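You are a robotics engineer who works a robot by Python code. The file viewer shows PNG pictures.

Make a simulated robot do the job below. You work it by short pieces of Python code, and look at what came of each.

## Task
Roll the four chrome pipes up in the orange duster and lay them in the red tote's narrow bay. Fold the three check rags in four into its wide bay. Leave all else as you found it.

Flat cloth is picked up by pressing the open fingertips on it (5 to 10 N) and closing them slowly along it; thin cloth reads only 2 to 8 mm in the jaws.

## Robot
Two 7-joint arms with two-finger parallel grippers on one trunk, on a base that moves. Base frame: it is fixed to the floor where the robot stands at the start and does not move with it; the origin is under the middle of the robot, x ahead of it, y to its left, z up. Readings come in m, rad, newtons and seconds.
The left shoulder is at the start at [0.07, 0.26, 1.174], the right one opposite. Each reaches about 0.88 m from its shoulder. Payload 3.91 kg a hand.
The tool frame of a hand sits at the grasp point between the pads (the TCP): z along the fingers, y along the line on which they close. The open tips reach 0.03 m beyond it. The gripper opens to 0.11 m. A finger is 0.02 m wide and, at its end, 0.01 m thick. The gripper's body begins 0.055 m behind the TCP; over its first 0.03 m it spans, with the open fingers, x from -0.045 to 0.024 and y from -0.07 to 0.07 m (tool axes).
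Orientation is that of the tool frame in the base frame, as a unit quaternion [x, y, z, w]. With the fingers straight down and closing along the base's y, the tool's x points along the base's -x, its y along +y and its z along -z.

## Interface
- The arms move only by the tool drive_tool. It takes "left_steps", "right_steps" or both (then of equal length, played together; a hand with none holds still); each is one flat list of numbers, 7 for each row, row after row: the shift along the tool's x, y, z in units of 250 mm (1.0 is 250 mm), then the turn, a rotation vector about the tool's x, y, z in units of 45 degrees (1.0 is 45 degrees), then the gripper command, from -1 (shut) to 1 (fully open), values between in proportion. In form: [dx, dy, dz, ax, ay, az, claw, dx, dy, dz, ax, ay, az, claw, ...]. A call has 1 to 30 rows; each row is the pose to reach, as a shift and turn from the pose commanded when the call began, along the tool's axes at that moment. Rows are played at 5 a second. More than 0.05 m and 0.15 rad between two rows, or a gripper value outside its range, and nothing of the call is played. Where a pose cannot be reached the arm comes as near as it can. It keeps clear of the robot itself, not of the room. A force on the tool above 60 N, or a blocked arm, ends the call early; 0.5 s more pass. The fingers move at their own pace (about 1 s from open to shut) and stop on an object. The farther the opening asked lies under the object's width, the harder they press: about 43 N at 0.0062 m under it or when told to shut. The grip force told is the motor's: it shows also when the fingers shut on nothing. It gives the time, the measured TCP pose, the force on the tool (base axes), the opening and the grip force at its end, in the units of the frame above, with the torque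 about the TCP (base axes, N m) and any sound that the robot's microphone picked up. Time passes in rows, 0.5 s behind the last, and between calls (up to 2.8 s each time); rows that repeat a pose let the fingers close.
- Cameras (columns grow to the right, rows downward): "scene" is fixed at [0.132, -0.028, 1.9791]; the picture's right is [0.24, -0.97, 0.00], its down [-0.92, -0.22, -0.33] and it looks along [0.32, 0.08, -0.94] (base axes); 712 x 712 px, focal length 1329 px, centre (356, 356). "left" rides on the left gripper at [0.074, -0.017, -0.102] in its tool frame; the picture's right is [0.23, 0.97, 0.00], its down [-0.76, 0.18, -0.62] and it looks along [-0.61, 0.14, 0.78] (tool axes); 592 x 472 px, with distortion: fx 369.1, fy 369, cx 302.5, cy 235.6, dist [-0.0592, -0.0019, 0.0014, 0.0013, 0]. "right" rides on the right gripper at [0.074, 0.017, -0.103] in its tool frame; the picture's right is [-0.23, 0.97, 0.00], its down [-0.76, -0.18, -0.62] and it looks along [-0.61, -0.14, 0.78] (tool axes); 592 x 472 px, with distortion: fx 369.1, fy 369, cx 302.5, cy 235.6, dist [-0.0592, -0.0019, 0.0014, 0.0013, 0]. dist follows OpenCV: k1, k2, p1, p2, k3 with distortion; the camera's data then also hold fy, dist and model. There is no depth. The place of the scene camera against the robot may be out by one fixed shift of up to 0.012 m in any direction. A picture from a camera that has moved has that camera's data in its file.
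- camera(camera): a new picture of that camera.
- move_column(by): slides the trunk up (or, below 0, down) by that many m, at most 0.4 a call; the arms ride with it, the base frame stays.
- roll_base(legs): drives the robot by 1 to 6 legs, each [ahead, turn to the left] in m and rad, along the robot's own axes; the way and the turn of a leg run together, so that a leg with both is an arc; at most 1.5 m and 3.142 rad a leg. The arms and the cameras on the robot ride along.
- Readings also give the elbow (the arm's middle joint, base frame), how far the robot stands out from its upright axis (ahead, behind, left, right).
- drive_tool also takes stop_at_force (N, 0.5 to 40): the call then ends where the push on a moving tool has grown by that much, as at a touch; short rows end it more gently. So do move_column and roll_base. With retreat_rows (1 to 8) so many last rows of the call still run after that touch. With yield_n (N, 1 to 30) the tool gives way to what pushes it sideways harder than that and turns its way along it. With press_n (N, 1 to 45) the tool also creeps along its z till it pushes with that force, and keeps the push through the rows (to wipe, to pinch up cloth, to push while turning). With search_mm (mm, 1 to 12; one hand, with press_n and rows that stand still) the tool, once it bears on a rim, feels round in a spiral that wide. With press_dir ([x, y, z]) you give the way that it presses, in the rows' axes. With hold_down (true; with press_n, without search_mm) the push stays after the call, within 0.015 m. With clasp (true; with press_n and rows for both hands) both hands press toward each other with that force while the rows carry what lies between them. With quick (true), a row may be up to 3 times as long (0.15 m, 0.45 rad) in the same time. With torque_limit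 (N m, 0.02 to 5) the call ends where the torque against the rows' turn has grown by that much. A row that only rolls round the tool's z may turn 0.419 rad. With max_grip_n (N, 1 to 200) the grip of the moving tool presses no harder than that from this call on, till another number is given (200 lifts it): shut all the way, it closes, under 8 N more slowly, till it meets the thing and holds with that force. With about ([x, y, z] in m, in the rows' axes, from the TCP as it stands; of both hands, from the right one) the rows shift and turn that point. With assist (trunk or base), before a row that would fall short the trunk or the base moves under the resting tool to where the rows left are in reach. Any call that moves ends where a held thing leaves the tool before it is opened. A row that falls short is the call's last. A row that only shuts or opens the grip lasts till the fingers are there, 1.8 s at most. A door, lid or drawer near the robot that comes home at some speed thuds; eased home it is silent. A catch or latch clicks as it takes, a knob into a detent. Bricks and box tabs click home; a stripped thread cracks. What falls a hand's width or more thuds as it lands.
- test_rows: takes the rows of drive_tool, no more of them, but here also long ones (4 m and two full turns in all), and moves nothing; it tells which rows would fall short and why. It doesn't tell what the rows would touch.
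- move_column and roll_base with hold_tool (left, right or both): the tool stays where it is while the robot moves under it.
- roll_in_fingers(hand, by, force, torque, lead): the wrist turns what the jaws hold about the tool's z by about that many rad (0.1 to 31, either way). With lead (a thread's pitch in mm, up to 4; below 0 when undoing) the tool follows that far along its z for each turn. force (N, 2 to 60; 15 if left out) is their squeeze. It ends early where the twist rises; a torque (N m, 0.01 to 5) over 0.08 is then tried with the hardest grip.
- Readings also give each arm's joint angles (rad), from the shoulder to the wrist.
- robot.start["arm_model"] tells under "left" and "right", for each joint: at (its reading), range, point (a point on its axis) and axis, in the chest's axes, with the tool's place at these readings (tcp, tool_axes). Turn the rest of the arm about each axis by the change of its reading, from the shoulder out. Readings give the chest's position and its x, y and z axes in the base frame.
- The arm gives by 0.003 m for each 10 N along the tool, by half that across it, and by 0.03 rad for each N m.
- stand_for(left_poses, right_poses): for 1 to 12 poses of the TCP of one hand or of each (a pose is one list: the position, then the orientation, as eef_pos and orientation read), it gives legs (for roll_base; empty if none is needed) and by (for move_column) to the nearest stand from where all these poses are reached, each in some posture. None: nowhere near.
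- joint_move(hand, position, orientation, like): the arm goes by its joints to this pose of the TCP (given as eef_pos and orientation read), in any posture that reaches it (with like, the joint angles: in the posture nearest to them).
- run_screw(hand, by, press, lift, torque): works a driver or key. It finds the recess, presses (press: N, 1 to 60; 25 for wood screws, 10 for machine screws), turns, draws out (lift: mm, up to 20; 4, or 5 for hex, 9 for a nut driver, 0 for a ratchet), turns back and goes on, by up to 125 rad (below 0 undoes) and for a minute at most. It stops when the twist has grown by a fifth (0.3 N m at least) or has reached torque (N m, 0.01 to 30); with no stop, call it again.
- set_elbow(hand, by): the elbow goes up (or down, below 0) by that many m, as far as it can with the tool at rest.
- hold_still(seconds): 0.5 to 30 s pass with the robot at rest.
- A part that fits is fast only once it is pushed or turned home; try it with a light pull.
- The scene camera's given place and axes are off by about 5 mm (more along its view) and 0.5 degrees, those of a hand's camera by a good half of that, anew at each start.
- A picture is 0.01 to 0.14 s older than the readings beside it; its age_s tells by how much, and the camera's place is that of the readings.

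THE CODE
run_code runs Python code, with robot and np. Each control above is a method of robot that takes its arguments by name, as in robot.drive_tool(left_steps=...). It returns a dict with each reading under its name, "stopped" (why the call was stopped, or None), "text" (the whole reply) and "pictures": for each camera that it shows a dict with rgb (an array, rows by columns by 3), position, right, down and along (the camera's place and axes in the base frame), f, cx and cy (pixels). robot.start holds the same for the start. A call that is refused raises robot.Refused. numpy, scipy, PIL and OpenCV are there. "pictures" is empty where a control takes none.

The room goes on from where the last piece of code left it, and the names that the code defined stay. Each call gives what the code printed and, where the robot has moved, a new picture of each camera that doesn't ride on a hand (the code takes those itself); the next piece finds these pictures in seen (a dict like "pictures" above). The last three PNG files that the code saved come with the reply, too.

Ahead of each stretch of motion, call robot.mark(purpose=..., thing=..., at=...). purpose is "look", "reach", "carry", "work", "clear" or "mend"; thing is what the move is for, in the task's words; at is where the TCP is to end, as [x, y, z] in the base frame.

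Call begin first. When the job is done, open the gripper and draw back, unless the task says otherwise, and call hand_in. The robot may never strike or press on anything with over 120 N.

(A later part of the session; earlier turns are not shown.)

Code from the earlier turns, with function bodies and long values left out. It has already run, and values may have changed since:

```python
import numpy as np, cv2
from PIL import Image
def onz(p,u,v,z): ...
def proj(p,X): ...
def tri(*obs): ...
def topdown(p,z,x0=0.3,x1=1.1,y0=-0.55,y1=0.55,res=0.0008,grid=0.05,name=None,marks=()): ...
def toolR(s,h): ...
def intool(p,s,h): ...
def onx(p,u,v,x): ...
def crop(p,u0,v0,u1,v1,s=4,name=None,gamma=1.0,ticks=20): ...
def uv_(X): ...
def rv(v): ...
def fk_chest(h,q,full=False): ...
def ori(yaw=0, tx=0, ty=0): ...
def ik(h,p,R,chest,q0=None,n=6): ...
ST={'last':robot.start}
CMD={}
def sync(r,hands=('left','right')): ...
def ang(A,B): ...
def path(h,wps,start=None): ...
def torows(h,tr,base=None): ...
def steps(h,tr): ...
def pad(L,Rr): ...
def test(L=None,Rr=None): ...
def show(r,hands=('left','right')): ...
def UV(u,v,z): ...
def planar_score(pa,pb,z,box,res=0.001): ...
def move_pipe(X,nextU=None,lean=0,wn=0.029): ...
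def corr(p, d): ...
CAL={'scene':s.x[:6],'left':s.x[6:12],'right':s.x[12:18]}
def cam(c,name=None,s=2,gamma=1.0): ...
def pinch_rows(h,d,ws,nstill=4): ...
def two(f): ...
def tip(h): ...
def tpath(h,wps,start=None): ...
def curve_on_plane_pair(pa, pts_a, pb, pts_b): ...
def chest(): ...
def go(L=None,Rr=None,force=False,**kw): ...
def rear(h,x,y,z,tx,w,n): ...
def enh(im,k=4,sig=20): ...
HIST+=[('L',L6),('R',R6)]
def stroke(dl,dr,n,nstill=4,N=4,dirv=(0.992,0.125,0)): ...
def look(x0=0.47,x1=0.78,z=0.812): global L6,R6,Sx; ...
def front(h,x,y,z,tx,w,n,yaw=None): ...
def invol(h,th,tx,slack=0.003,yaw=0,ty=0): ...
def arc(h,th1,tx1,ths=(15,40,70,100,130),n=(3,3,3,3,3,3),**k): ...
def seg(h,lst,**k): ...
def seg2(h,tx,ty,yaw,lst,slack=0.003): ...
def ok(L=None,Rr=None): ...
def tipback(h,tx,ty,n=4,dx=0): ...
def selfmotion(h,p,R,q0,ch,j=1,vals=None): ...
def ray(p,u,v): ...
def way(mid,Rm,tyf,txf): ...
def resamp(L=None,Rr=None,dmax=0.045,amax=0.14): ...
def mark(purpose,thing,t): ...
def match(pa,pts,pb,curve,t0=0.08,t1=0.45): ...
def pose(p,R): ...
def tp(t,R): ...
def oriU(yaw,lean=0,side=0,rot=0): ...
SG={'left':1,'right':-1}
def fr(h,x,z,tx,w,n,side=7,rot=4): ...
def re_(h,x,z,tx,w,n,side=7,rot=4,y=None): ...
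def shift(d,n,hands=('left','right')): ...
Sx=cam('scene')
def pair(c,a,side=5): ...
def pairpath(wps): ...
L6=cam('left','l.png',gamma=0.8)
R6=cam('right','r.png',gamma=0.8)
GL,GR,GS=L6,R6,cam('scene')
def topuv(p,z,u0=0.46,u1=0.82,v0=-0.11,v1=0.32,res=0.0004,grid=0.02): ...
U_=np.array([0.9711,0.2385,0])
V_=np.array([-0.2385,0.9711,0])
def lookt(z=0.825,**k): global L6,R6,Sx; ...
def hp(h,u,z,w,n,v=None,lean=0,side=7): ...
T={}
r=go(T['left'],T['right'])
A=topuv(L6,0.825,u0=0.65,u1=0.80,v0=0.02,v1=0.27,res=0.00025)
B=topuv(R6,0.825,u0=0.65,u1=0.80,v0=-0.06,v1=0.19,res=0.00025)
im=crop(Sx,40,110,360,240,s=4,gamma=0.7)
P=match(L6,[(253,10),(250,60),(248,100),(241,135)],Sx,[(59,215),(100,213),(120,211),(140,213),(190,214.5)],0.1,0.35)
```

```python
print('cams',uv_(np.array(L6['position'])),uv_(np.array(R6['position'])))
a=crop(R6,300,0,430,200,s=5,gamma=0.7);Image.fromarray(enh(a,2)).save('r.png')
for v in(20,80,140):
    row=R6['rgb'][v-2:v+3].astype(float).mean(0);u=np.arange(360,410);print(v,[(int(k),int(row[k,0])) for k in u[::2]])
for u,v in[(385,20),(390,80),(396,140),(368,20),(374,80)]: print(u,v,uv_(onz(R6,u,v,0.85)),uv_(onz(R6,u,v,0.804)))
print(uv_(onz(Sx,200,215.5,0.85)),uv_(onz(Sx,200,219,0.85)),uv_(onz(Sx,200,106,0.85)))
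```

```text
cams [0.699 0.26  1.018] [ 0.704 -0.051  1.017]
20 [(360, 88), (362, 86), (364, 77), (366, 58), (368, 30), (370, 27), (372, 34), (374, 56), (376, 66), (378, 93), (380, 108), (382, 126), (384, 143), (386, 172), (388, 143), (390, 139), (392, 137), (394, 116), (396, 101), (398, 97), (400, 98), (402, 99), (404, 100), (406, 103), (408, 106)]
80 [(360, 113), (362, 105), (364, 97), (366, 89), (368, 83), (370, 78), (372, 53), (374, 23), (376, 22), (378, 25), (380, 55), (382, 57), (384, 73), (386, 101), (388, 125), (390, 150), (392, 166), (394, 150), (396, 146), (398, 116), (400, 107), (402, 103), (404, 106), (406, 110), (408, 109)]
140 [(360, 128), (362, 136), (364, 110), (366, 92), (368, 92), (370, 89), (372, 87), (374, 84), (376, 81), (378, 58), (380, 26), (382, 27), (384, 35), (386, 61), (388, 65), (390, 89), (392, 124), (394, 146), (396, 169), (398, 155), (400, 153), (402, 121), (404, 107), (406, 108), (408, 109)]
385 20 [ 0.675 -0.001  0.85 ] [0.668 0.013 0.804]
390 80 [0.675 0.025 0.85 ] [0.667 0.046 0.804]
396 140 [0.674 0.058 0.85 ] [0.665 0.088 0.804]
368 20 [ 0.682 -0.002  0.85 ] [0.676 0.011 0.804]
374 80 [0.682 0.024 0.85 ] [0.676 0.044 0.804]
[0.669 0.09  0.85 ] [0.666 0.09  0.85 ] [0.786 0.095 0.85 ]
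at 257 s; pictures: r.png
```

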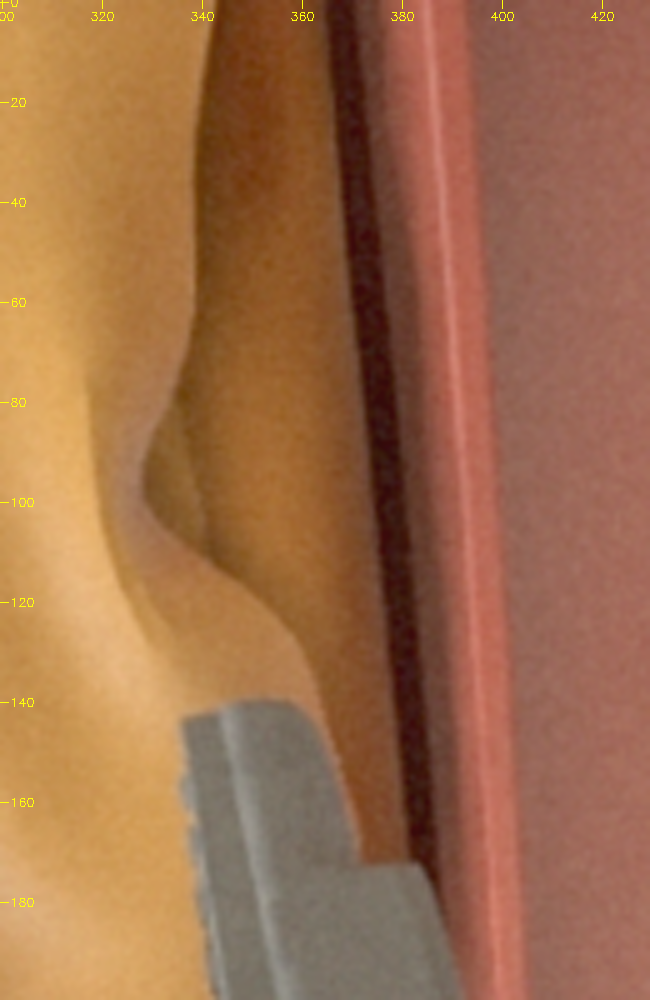

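```python
print('green corner: scene',onz(Sx,258,69,0.802),onz(GS,258,69,0.802),' R',onz(R6,102.5,145,0.802),onz(GR,150,97.5,0.802),' L',onz(L6,424,259,0.802),onz(GL,395,209,0.802))
print(tri((GR,150,97.5),(GL,395,209)),tri((R6,102.5,145),(L6,424,259)),tri((R6,102.5,145),(GR,150,97.5)))
for v in(20,100,180):
    row=L6['rgb'][v-2:v+3].astype(float).mean(0);print(v,[(int(k),int(row[k,0])) for k in range(198,236,2)])
for u,v in[(216,20),(212,100),(209,180)]: print('L div',uv_(onz(L6,u,v,0.85)))
for u,v in[(500,20),(450,115),(400,208)]: print('L far rim',uv_(onz(L6,u,v,0.85)))
for u,v in[(100,20),(148,110),(200,208)]: print('R far rim',uv_(onz(R6,u,v,0.85)))
print(CAL)
```

```text
green corner: scene [0.822 0.247 0.802] [0.822 0.247 0.802]  R [0.82  0.249 0.802] [0.82  0.25  0.802]  L [0.819 0.25  0.802] [0.818 0.25  0.802]
(array([0.82 , 0.25 , 0.801]), [0.0007, 0.0007]) (array([0.82 , 0.249, 0.801]), [0.0004, 0.0004]) (array([0.821, 0.251, 0.799]), [0.0002, 0.0002])
20 [(198, 103), (200, 101), (202, 97), (204, 98), (206, 99), (208, 126), (210, 151), (212, 151), (214, 158), (216, 180), (218, 160), (220, 153), (222, 145), (224, 129), (226, 110), (228, 83), (230, 64), (232, 37), (234, 40)]
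100 [(198, 103), (200, 100), (202, 102), (204, 130), (206, 153), (208, 155), (210, 178), (212, 159), (214, 154), (216, 139), (218, 116), (220, 79), (222, 68), (224, 36), (226, 25), (228, 26), (230, 25), (232, 30), (234, 94)]
180 [(198, 101), (200, 111), (202, 151), (204, 155), (206, 173), (208, 140), (210, 132), (212, 109), (214, 87), (216, 79), (218, 41), (220, 37), (222, 43), (224, 88), (226, 93), (228, 94), (230, 100), (232, 101), (234, 106)]
L div [0.67 0.21 0.85]
L div [0.671 0.174 0.85 ]
L div [0.673 0.125 0.85 ]
L far rim [0.784 0.239 0.85 ]
L far rim [0.784 0.195 0.85 ]
L far rim [0.785 0.133 0.85 ]
R far rim [ 0.789 -0.029  0.85 ]
R far rim [0.789 0.013 0.85 ]
R far rim [0.79  0.077 0.85 ]
{'scene': array([ 0.001, -0.003,  0.002,  0.004, -0.003,  0.   ]), 'left': array([-0.001, -0.   , -0.002, -0.   ,  0.005,  0.008]), 'right': array([-0.003,  0.003,  0.001, -0.001, -0.001,  0.   ])}
at 257 s; pictures: none, as the robot has not moved
```

```python
r=ST['last']
for h,P,w in(('right',R6,r['right_width']),('left',L6,r['left_width'])):
    p=np.array(r[h+'_eef_pos']);R=toolR(r,h)
    print(h,[proj(P,p+R@np.array([0.01,s*w/2,0.03]))[0].round(1) for s in(-1,1)], uv_(p+0.03*R[:,2]))
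```

```text
right [array([274.1, 153.7]), array([335.7, 140.4])] [0.716 0.035 0.894]
left [array([273.9, 153.9]), array([338. , 167.1])] [0.717 0.169 0.894]
at 257 s; pictures: none, as the robot has not moved
```

```python
def ru(h,u,v,z,lean,w,n,side=3):
    R=oriU(90*SG[h],lean,-side*SG[h],14.8);c=R[:,1]*np.sign(R[0,1])
    return (UV(u,v,z)+c*w/2,R,w,n)
tr_=tpath('right',[ru('right',0.690,0.035,0.862,3,0.066,4),ru('right',0.690,0.035,0.830,6,0.066,3),ru('right',0.696,0.048,0.8285,16,0.06,3),ru('right',0.701,0.082,0.8285,22,0.055,4)])
tl=tpath('left',[hp('left',0.716,0.925,0.03,6,v=0.205,side=14)])
mark('work','orange duster',tr_)
r=go(tl,tr_);lookt(u0=0.62)
```

```text
t 260.0 stopped: None | ["left joints allow a turn about the tool's z of: [4.189, -2.269]", "right joints allow a turn about the tool's z of: [1.92, -4.887]"]
  left [0.645 0.377 0.953] err [ 0.001 -0.    -0.001] 0.006 F [-0.8, -0.4, -0.4] w 0.0292 0.0 q [1.738, 0.291, -2.005, 1.204, -1.075, 0.45, 0.845]
  right [0.676 0.248 0.865] err [ 0.    -0.    -0.002] 0.004 F [0.1, 0.4, 0.3] w 0.0547 0.1 q [1.548, -0.129, -1.974, 1.197, -1.103, -0.253, 1.473]
at 260 s; pictures: scene, l.png, r.png, a.png
```

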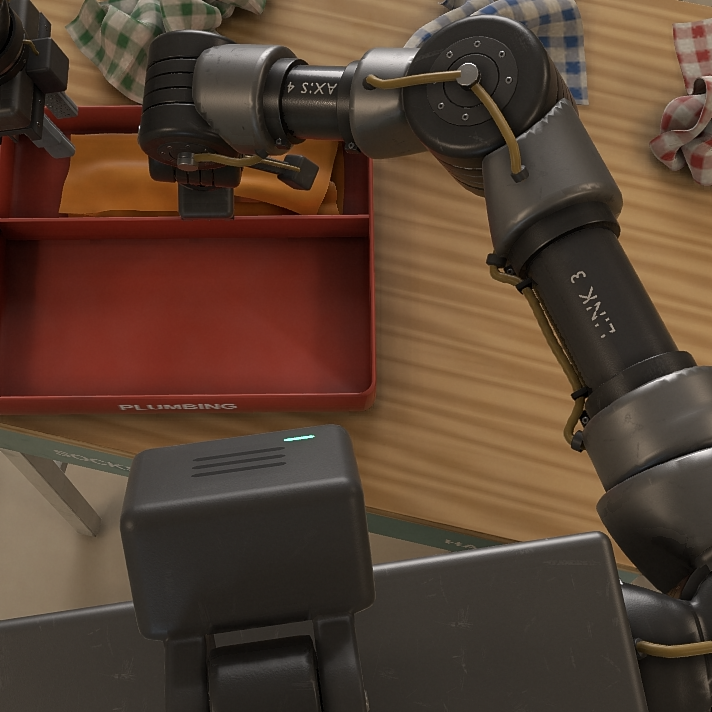

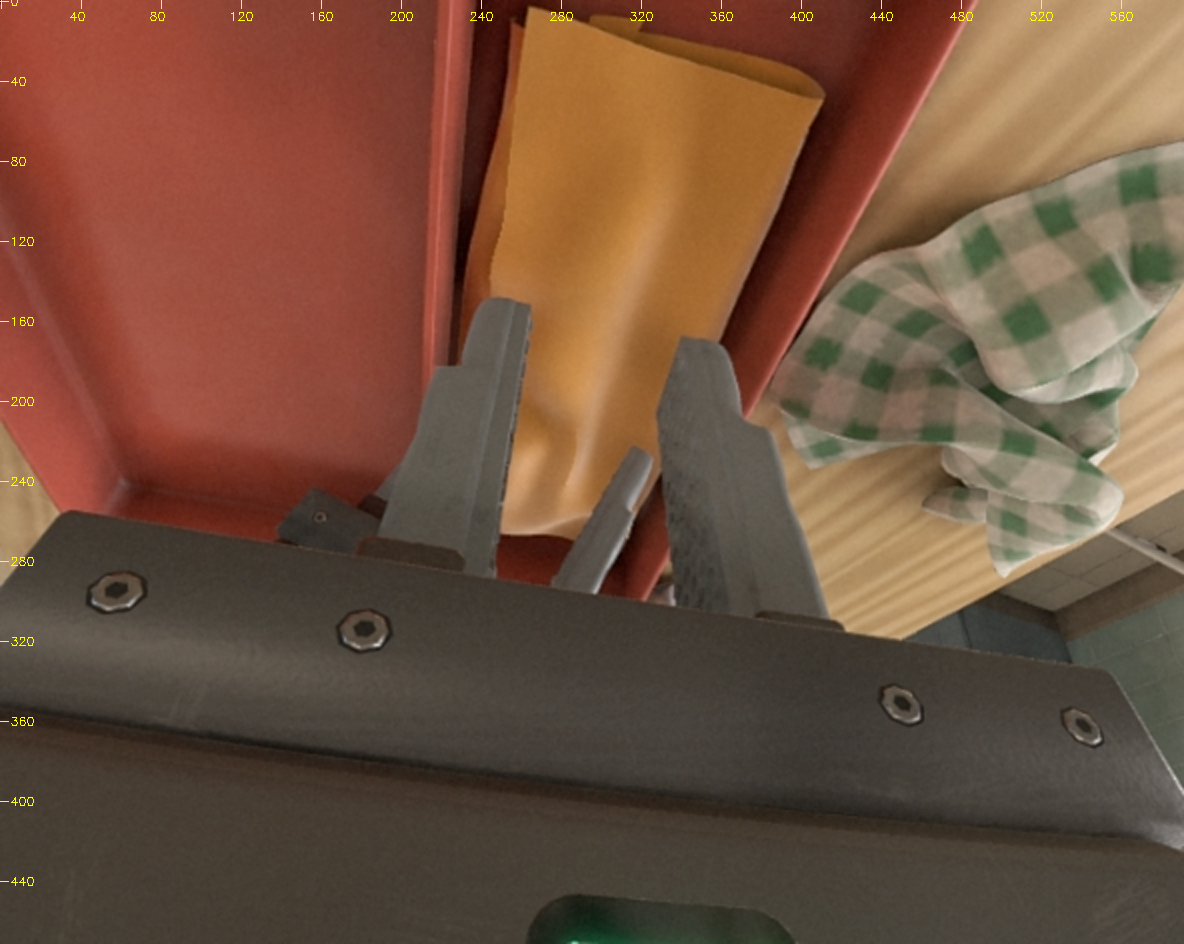

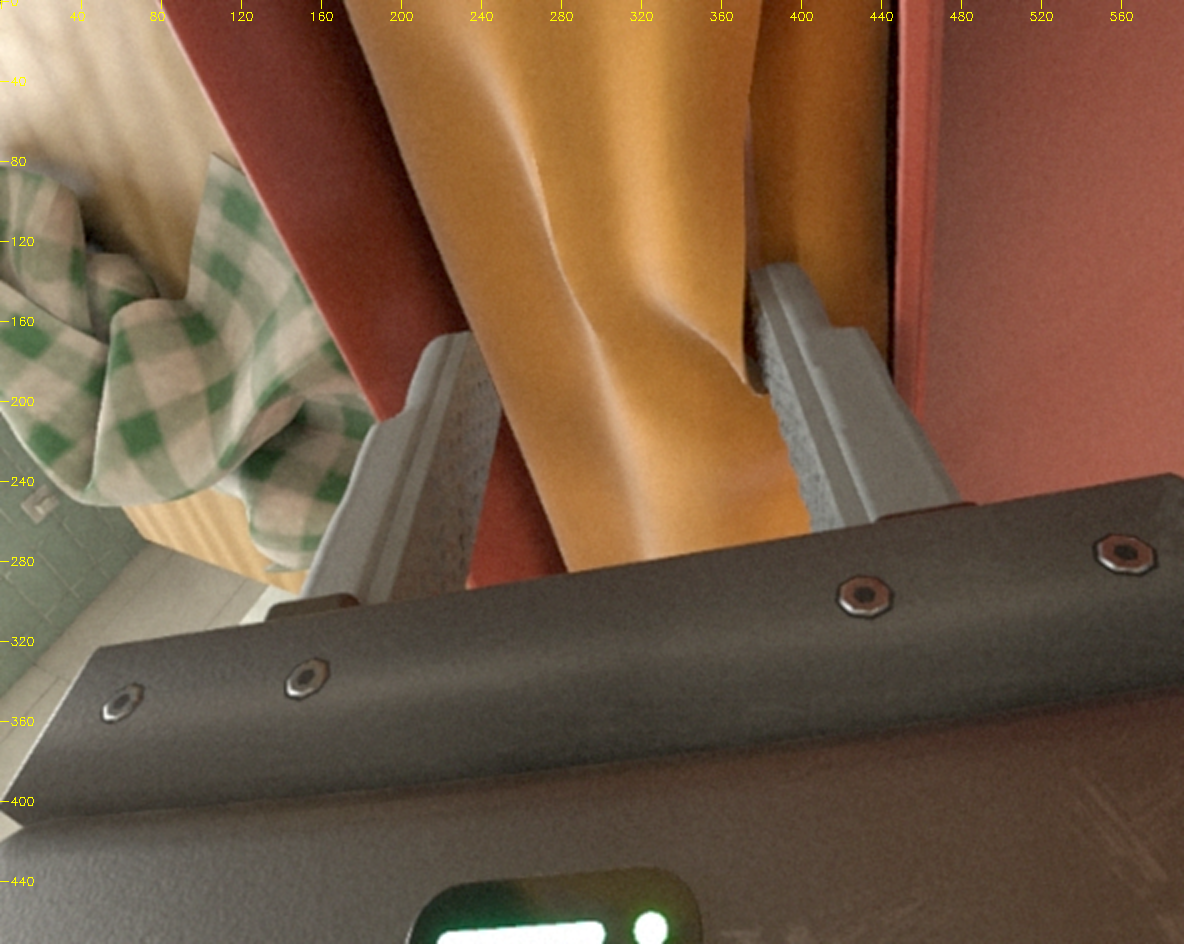

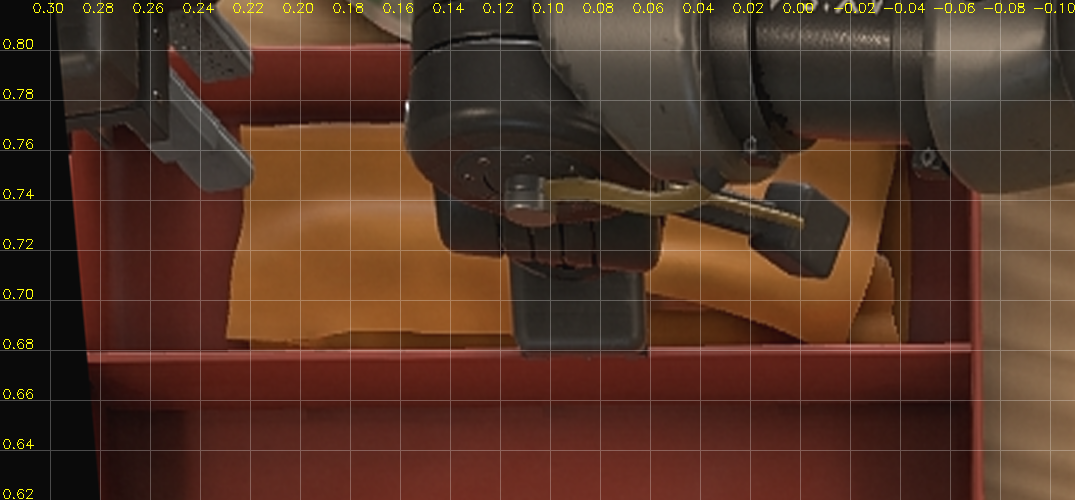

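```python
print('flap corner',uv_(onz(L6,320,10,0.807)),uv_(onz(L6,320,10,0.815)))
tr_=tpath('right',[ru('right',0.704,0.084,0.8295,30,0.035,3),ru('right',0.704,0.084,0.8295,30,0.0,4)])
tr_+=[tr_[-1]]
mark('reach','orange duster',tr_)
r=go(None,tr_,max_grip_n=20)
if 0.0008<r['right_width']<0.006:
    tr_=tpath('right',[ru('right',0.706,0.088,0.865,30,0.0,4)]);mark('work','orange duster',tr_);r=go(None,tr_)
lookt(u0=0.62)
```

```text
flap corner [0.717 0.229 0.807] [0.716 0.232 0.815]
t 262.2 stopped: None | ["right joints allow a turn about the tool's z of: [1.745, -4.887]"]
  right [0.65  0.244 0.854] err [ 0.     0.    -0.002] 0.005 F [-0.3, 0.1, -0.6] w 0.013 0.1 q [1.524, -0.14, -2.002, 1.36, -1.133, -0.482, 1.635]
at 263 s; pictures: scene, l.png, r.png, a.png
```

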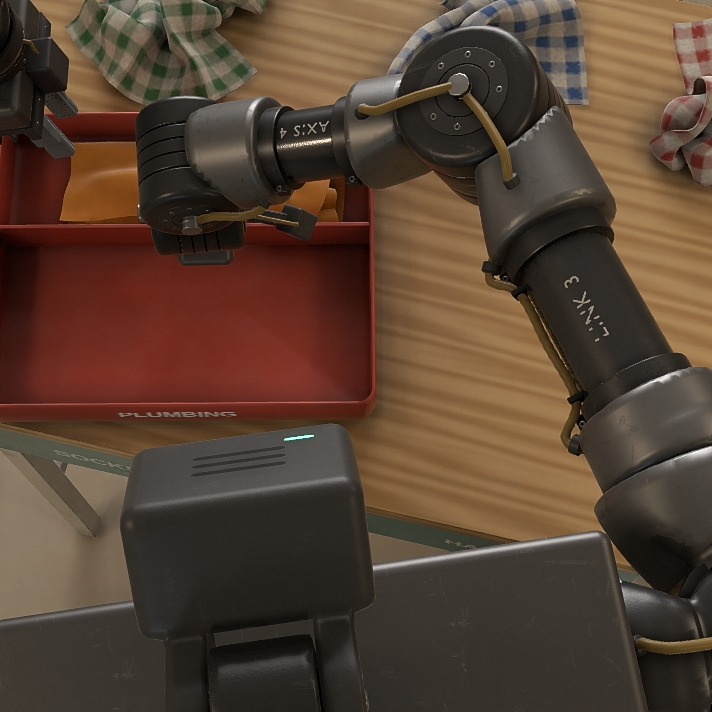

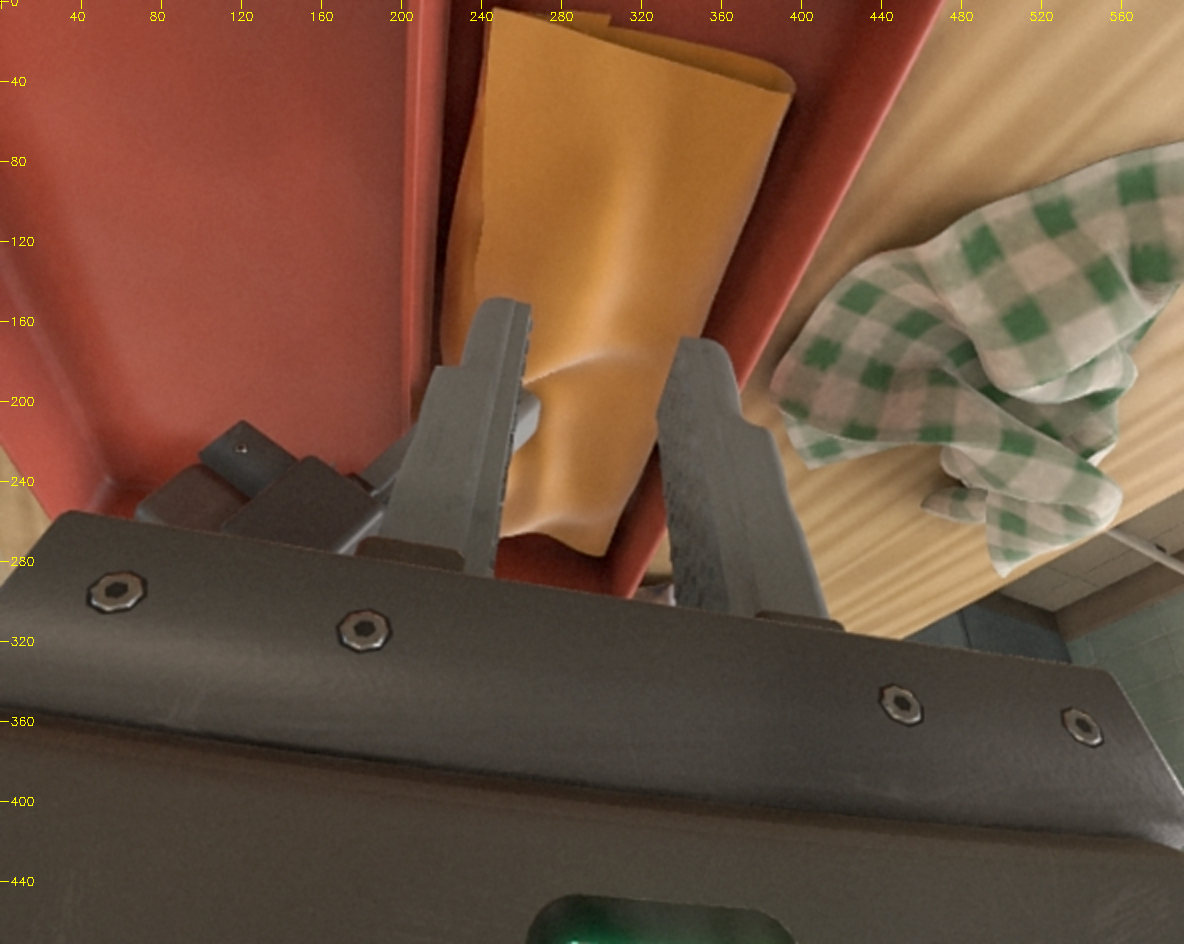

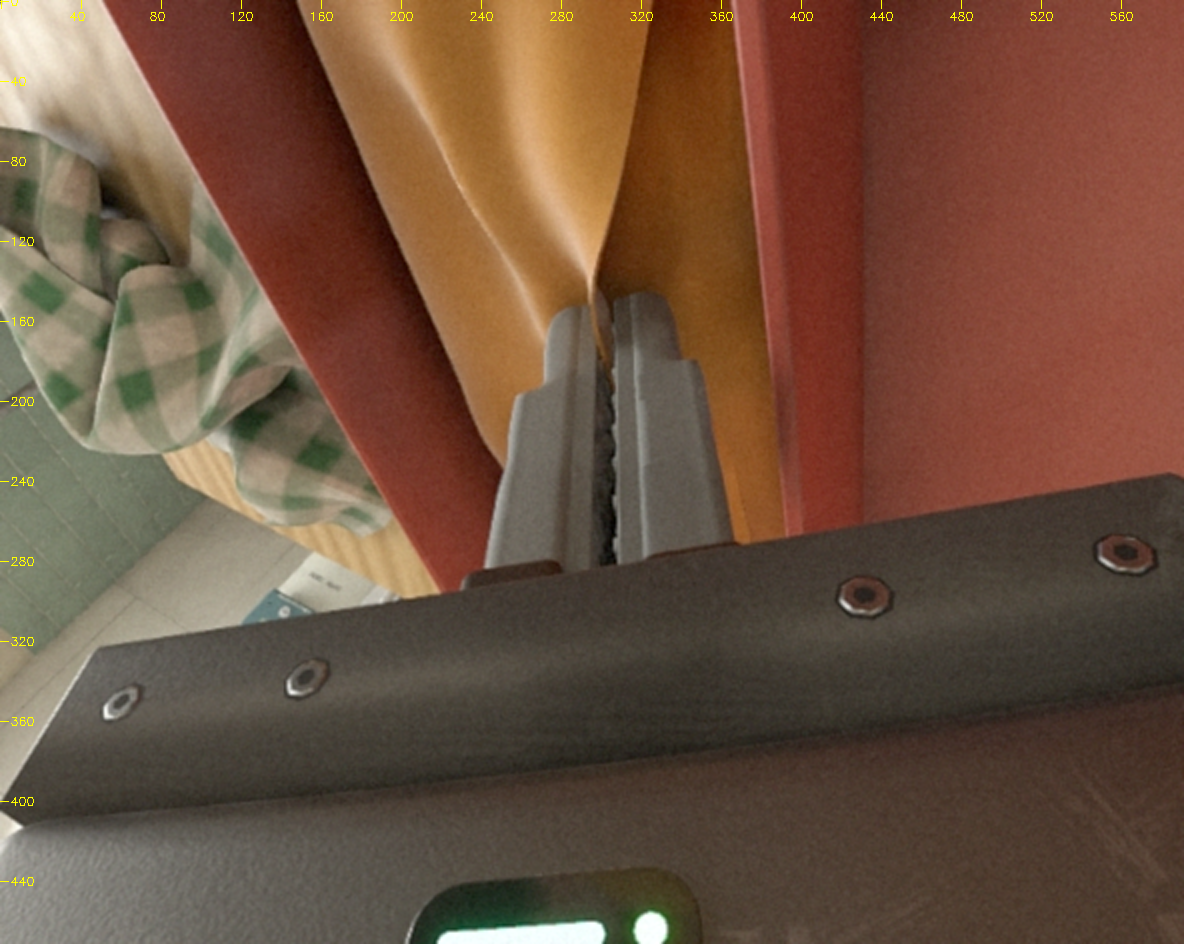

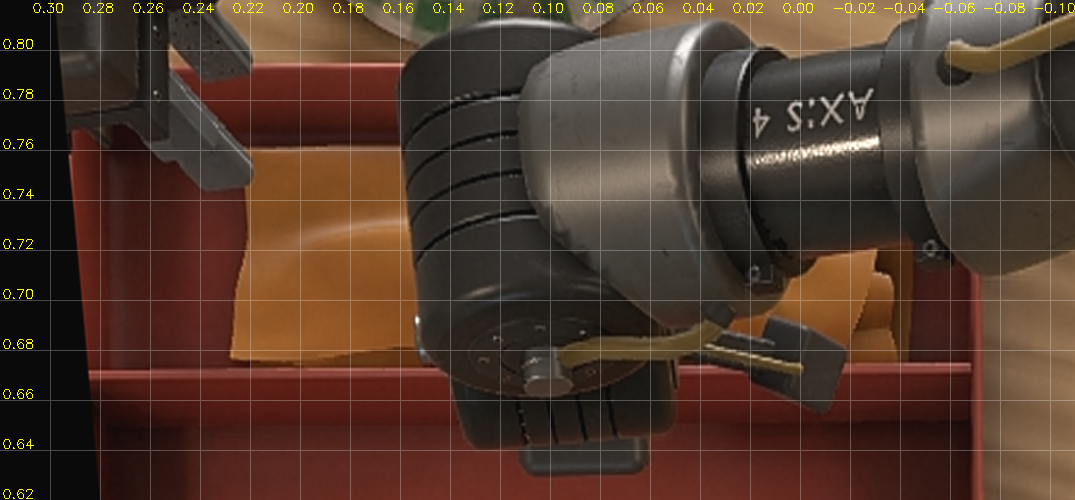

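```python
import inspect
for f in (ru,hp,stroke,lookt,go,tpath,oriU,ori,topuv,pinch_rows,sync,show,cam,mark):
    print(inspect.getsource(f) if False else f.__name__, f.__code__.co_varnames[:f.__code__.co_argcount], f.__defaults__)
r=robot.hold_still(seconds=0.5); show(r,('left','right'))
print(CMD)
lookt(0.826)
```

```text
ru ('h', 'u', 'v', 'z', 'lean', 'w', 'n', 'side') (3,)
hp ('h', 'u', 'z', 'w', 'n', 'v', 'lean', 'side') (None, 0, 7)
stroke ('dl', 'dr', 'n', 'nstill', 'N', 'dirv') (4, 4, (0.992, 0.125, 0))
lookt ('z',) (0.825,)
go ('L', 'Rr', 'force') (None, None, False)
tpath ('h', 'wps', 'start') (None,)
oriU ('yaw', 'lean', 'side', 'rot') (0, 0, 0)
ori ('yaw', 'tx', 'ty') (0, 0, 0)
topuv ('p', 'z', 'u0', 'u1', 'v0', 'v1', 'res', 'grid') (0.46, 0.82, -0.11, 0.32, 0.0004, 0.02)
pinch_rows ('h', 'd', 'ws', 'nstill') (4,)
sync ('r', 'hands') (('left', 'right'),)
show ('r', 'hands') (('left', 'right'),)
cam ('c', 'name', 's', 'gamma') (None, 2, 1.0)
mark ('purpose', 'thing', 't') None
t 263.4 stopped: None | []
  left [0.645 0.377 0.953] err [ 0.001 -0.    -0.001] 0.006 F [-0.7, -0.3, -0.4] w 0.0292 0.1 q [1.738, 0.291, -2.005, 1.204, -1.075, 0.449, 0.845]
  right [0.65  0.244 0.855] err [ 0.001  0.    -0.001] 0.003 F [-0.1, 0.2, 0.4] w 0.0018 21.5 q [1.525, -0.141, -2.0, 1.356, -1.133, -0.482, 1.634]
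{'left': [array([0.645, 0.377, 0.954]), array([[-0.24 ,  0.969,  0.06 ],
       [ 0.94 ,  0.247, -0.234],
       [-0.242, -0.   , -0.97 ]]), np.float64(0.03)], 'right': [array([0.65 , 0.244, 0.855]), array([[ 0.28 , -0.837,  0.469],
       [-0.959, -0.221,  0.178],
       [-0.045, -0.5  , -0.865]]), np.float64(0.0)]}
at 263 s; pictures: scene, l.png, r.png, a.png
```

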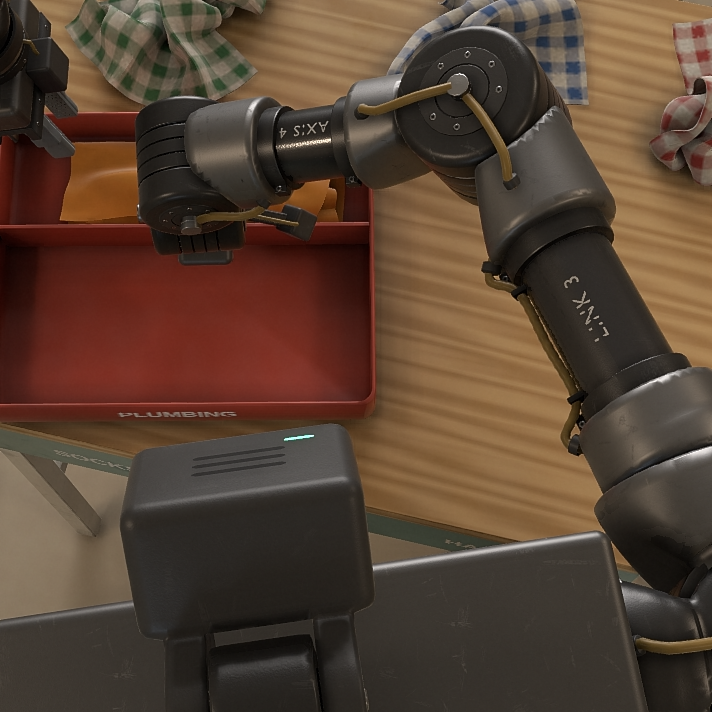

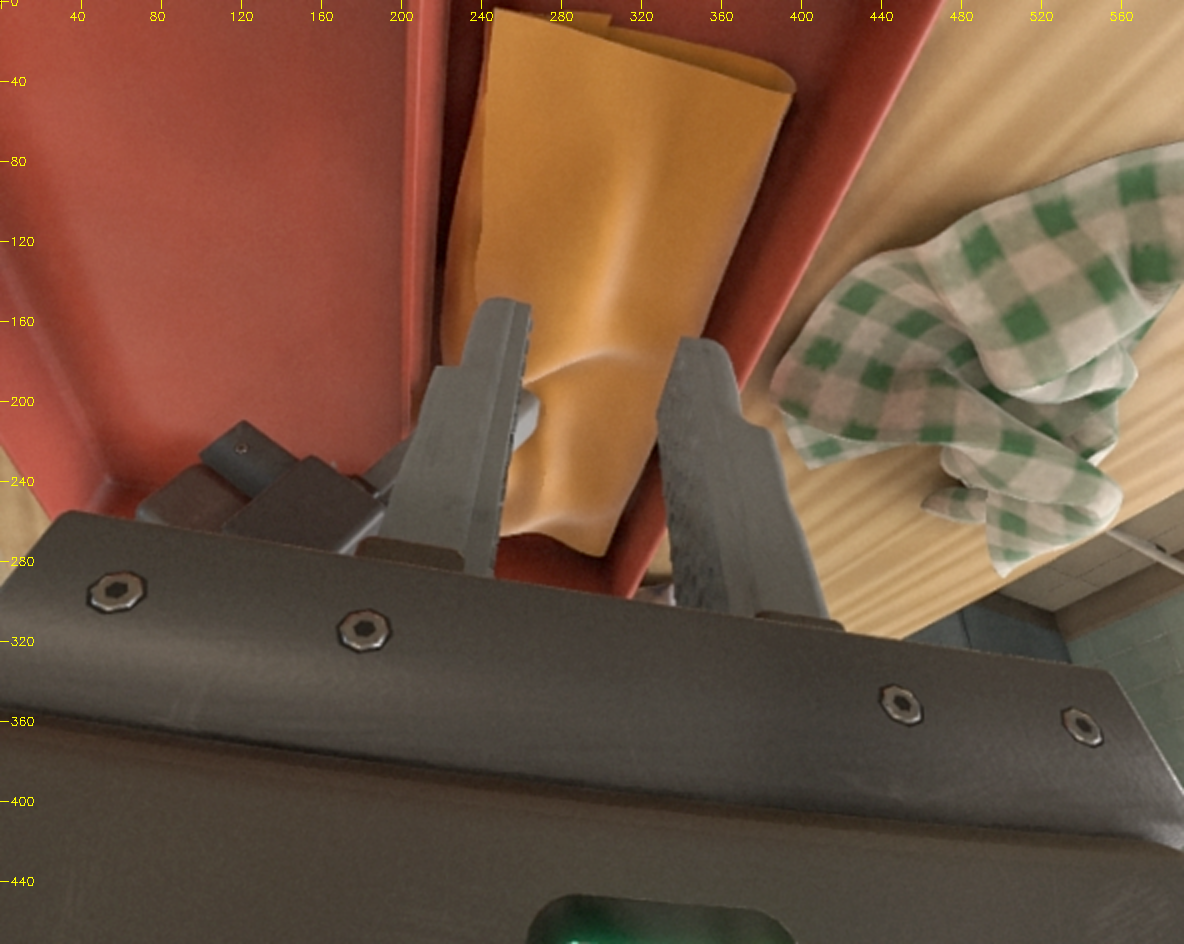

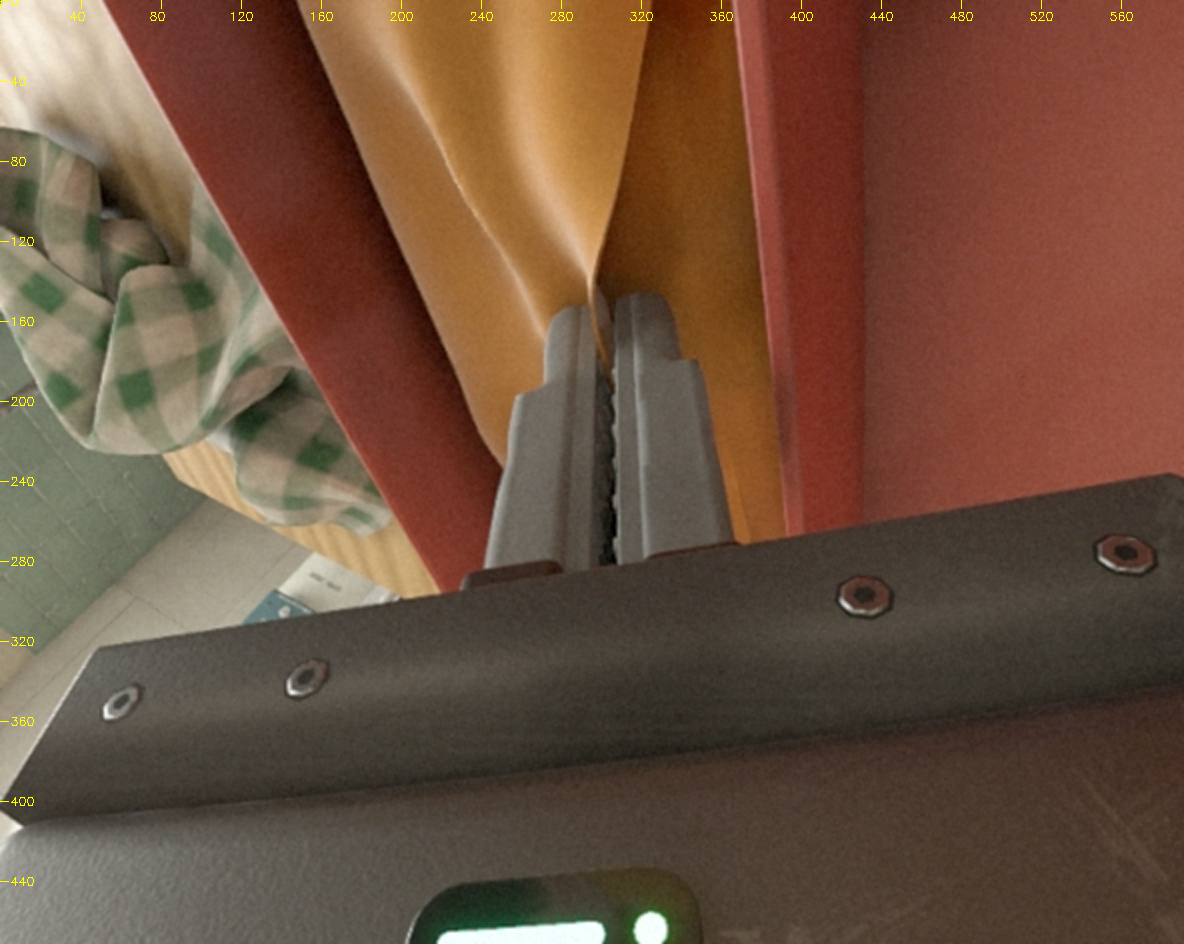

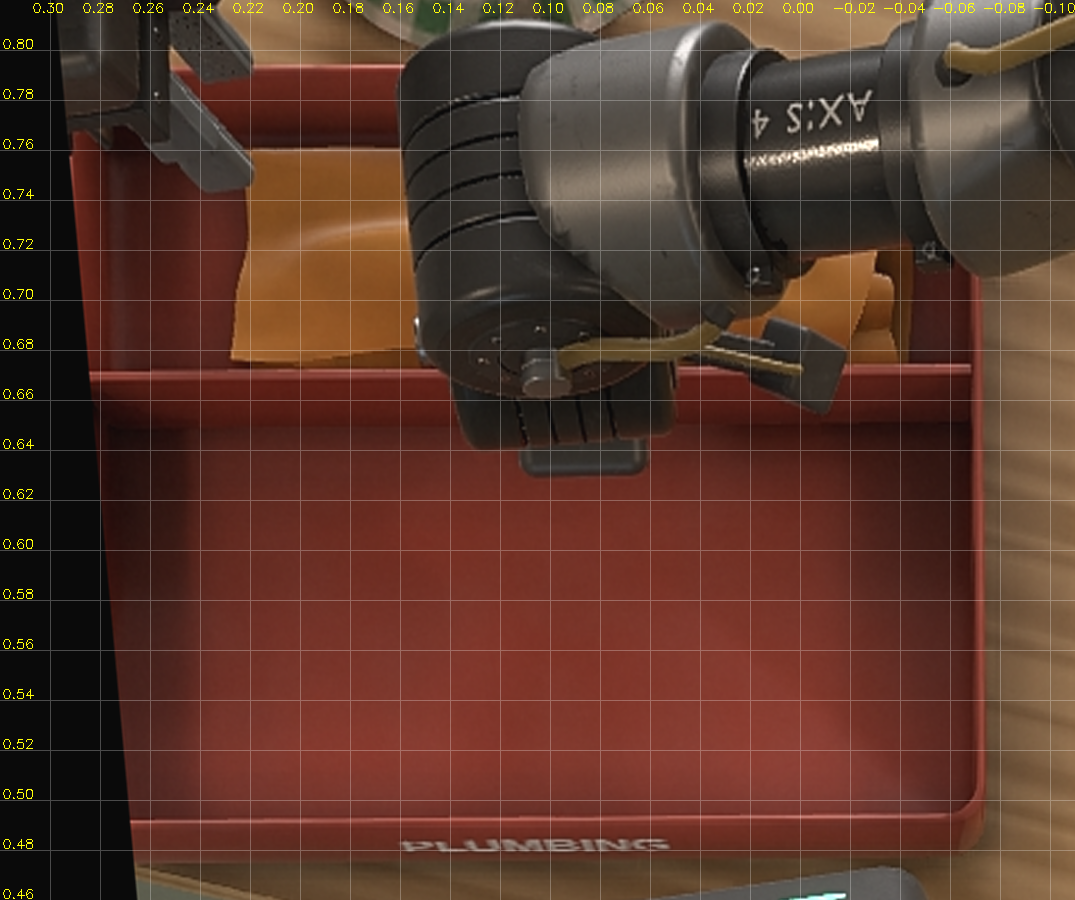

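```python
print(uv_(tip('left')),uv_(tip('right')))
L=tpath('left',[hp('left',0.697,0.868,0.006,3,v=0.185,side=14),hp('left',0.696,0.829,0.006,3,v=0.18,side=14)])
print(ok(L,None), uv_(L[-1][0]))
mark('reach','orange duster',L)
r=go(L,None); show(r)
cam('left','l.png')
```

```text
[0.716 0.205 0.925] [0.704 0.084 0.83 ]
(True, 'every row is in reach') [0.696 0.187 0.858]
t 264.9 stopped: None | ["left joints allow a turn about the tool's z of: [4.189, -2.443]"]
  left [0.632 0.348 0.857] err [ 0.001 -0.    -0.002] 0.001 F [-0.4, -0.2, 0.0] w 0.0065 0.0 q [1.559, 0.272, -1.995, 1.216, -0.976, 0.295, 0.869]
t 264.9 stopped: None | ["left joints allow a turn about the tool's z of: [4.189, -2.443]"]
  left [0.632 0.348 0.857] err [ 0.001 -0.    -0.002] 0.001 F [-0.4, -0.2, 0.0] w 0.0065 0.0 q [1.559, 0.272, -1.995, 1.216, -0.976, 0.295, 0.869]
  right [0.65  0.244 0.855] err [ 0.001  0.    -0.001] 0.003 F [-0.1, 0.2, 0.2] w 0.0018 21.7 q [1.525, -0.14, -2.0, 1.358, -1.133, -0.482, 1.634]
at 265 s; pictures: scene, l.png
```

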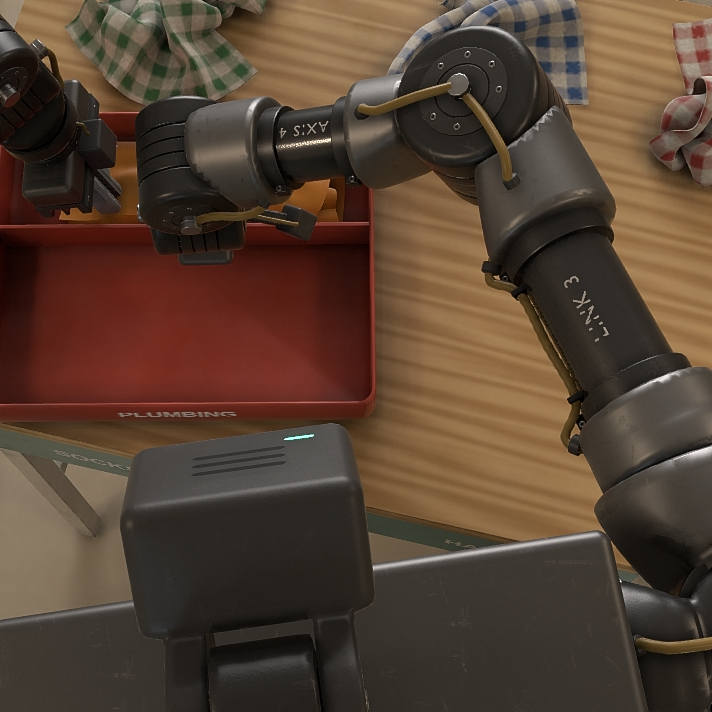

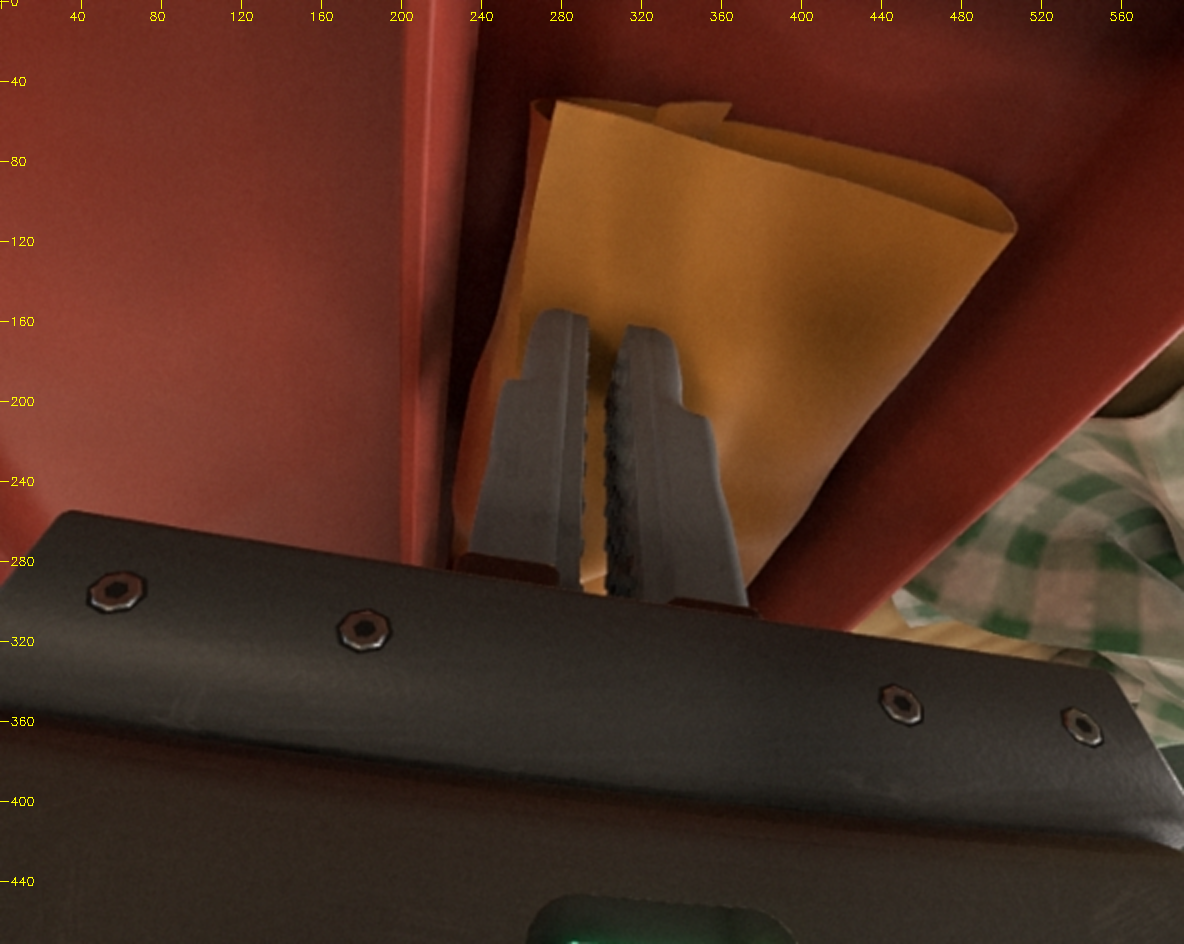

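```python
def wipe_rows(h,d,n,nstill):
    p,R,w=CMD[h]
    return [(p.copy(),R,w)]*nstill+[(p+np.array(d)*(i+1)/n,R,w) for i in range(n)]
d=np.array(U_)*0.042
L=wipe_rows('left',d,8,3); Rr=wipe_rows('right',d,8,3)
print(ok(L,Rr))
mark('work','orange duster',Rr)
r=go(L,Rr,press_n=3.0); sync(r)
print(r['text'][:600])
print(uv_(tip('left')),uv_(tip('right')))
lookt(0.826)
```

```text
(True, 'every row is in reach')
t 267.6 stopped: None | ["left joints allow a turn about the tool's z of: [4.189, -2.793]", "right joints allow a turn about the tool's z of: [4.538, -4.887]"]
  left [0.672 0.357 0.855] err [ 0.    -0.001 -0.003] 0.002 F [-1.5, 0.5, 4.9] w 0.0065 0.0 q [1.541, 0.141, -2.059, 0.909, -0.979, 0.454, 0.752]
  right [0.69  0.254 0.855] err [-0.  0. -0.] 0.004 F [-0.8, -0.1, 2.4] w 0.0018 22.2 q [1.517, -0.138, -2.011, 1.197, -1.054, -0.412, 1.477]
t: 267.6
left_eef_pos: [0.6722, 0.3573, 0.8551]
left_orientation: [0.609, 0.784, -0.074, 0.097]
left_contact_force: [-1.5, 0.5, 4.9]
left_wrist_torque: [0.06, -0.08, 0.03]
left_width: 0.0065
left_finger_force: 0.0
left_joint angles: [1.541, 0.141, -2.059, 0.909, -0.979, 0.454, 0.752]
left_elbow: [0.425, 0.43, 1.195]
right_eef_pos: [0.69, 0.2542, 0.8552]
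right_orientation: [0.77, -0.583, 0.136, -0.22]
right_contact_force: [-0.8, -0.1, 2.4]
right_wrist_torque: [-0.06, -0.05, -0.03]
right_width: 0.0018
right_finger_force: 22.2
right_joint angles: [1.517, -0.138, -2.011, 1.197, -1.054, -0.412, 1.4
[0.738 0.179 0.826] [0.746 0.084 0.829]
at 268 s; pictures: scene, l.png, r.png, a.png
```

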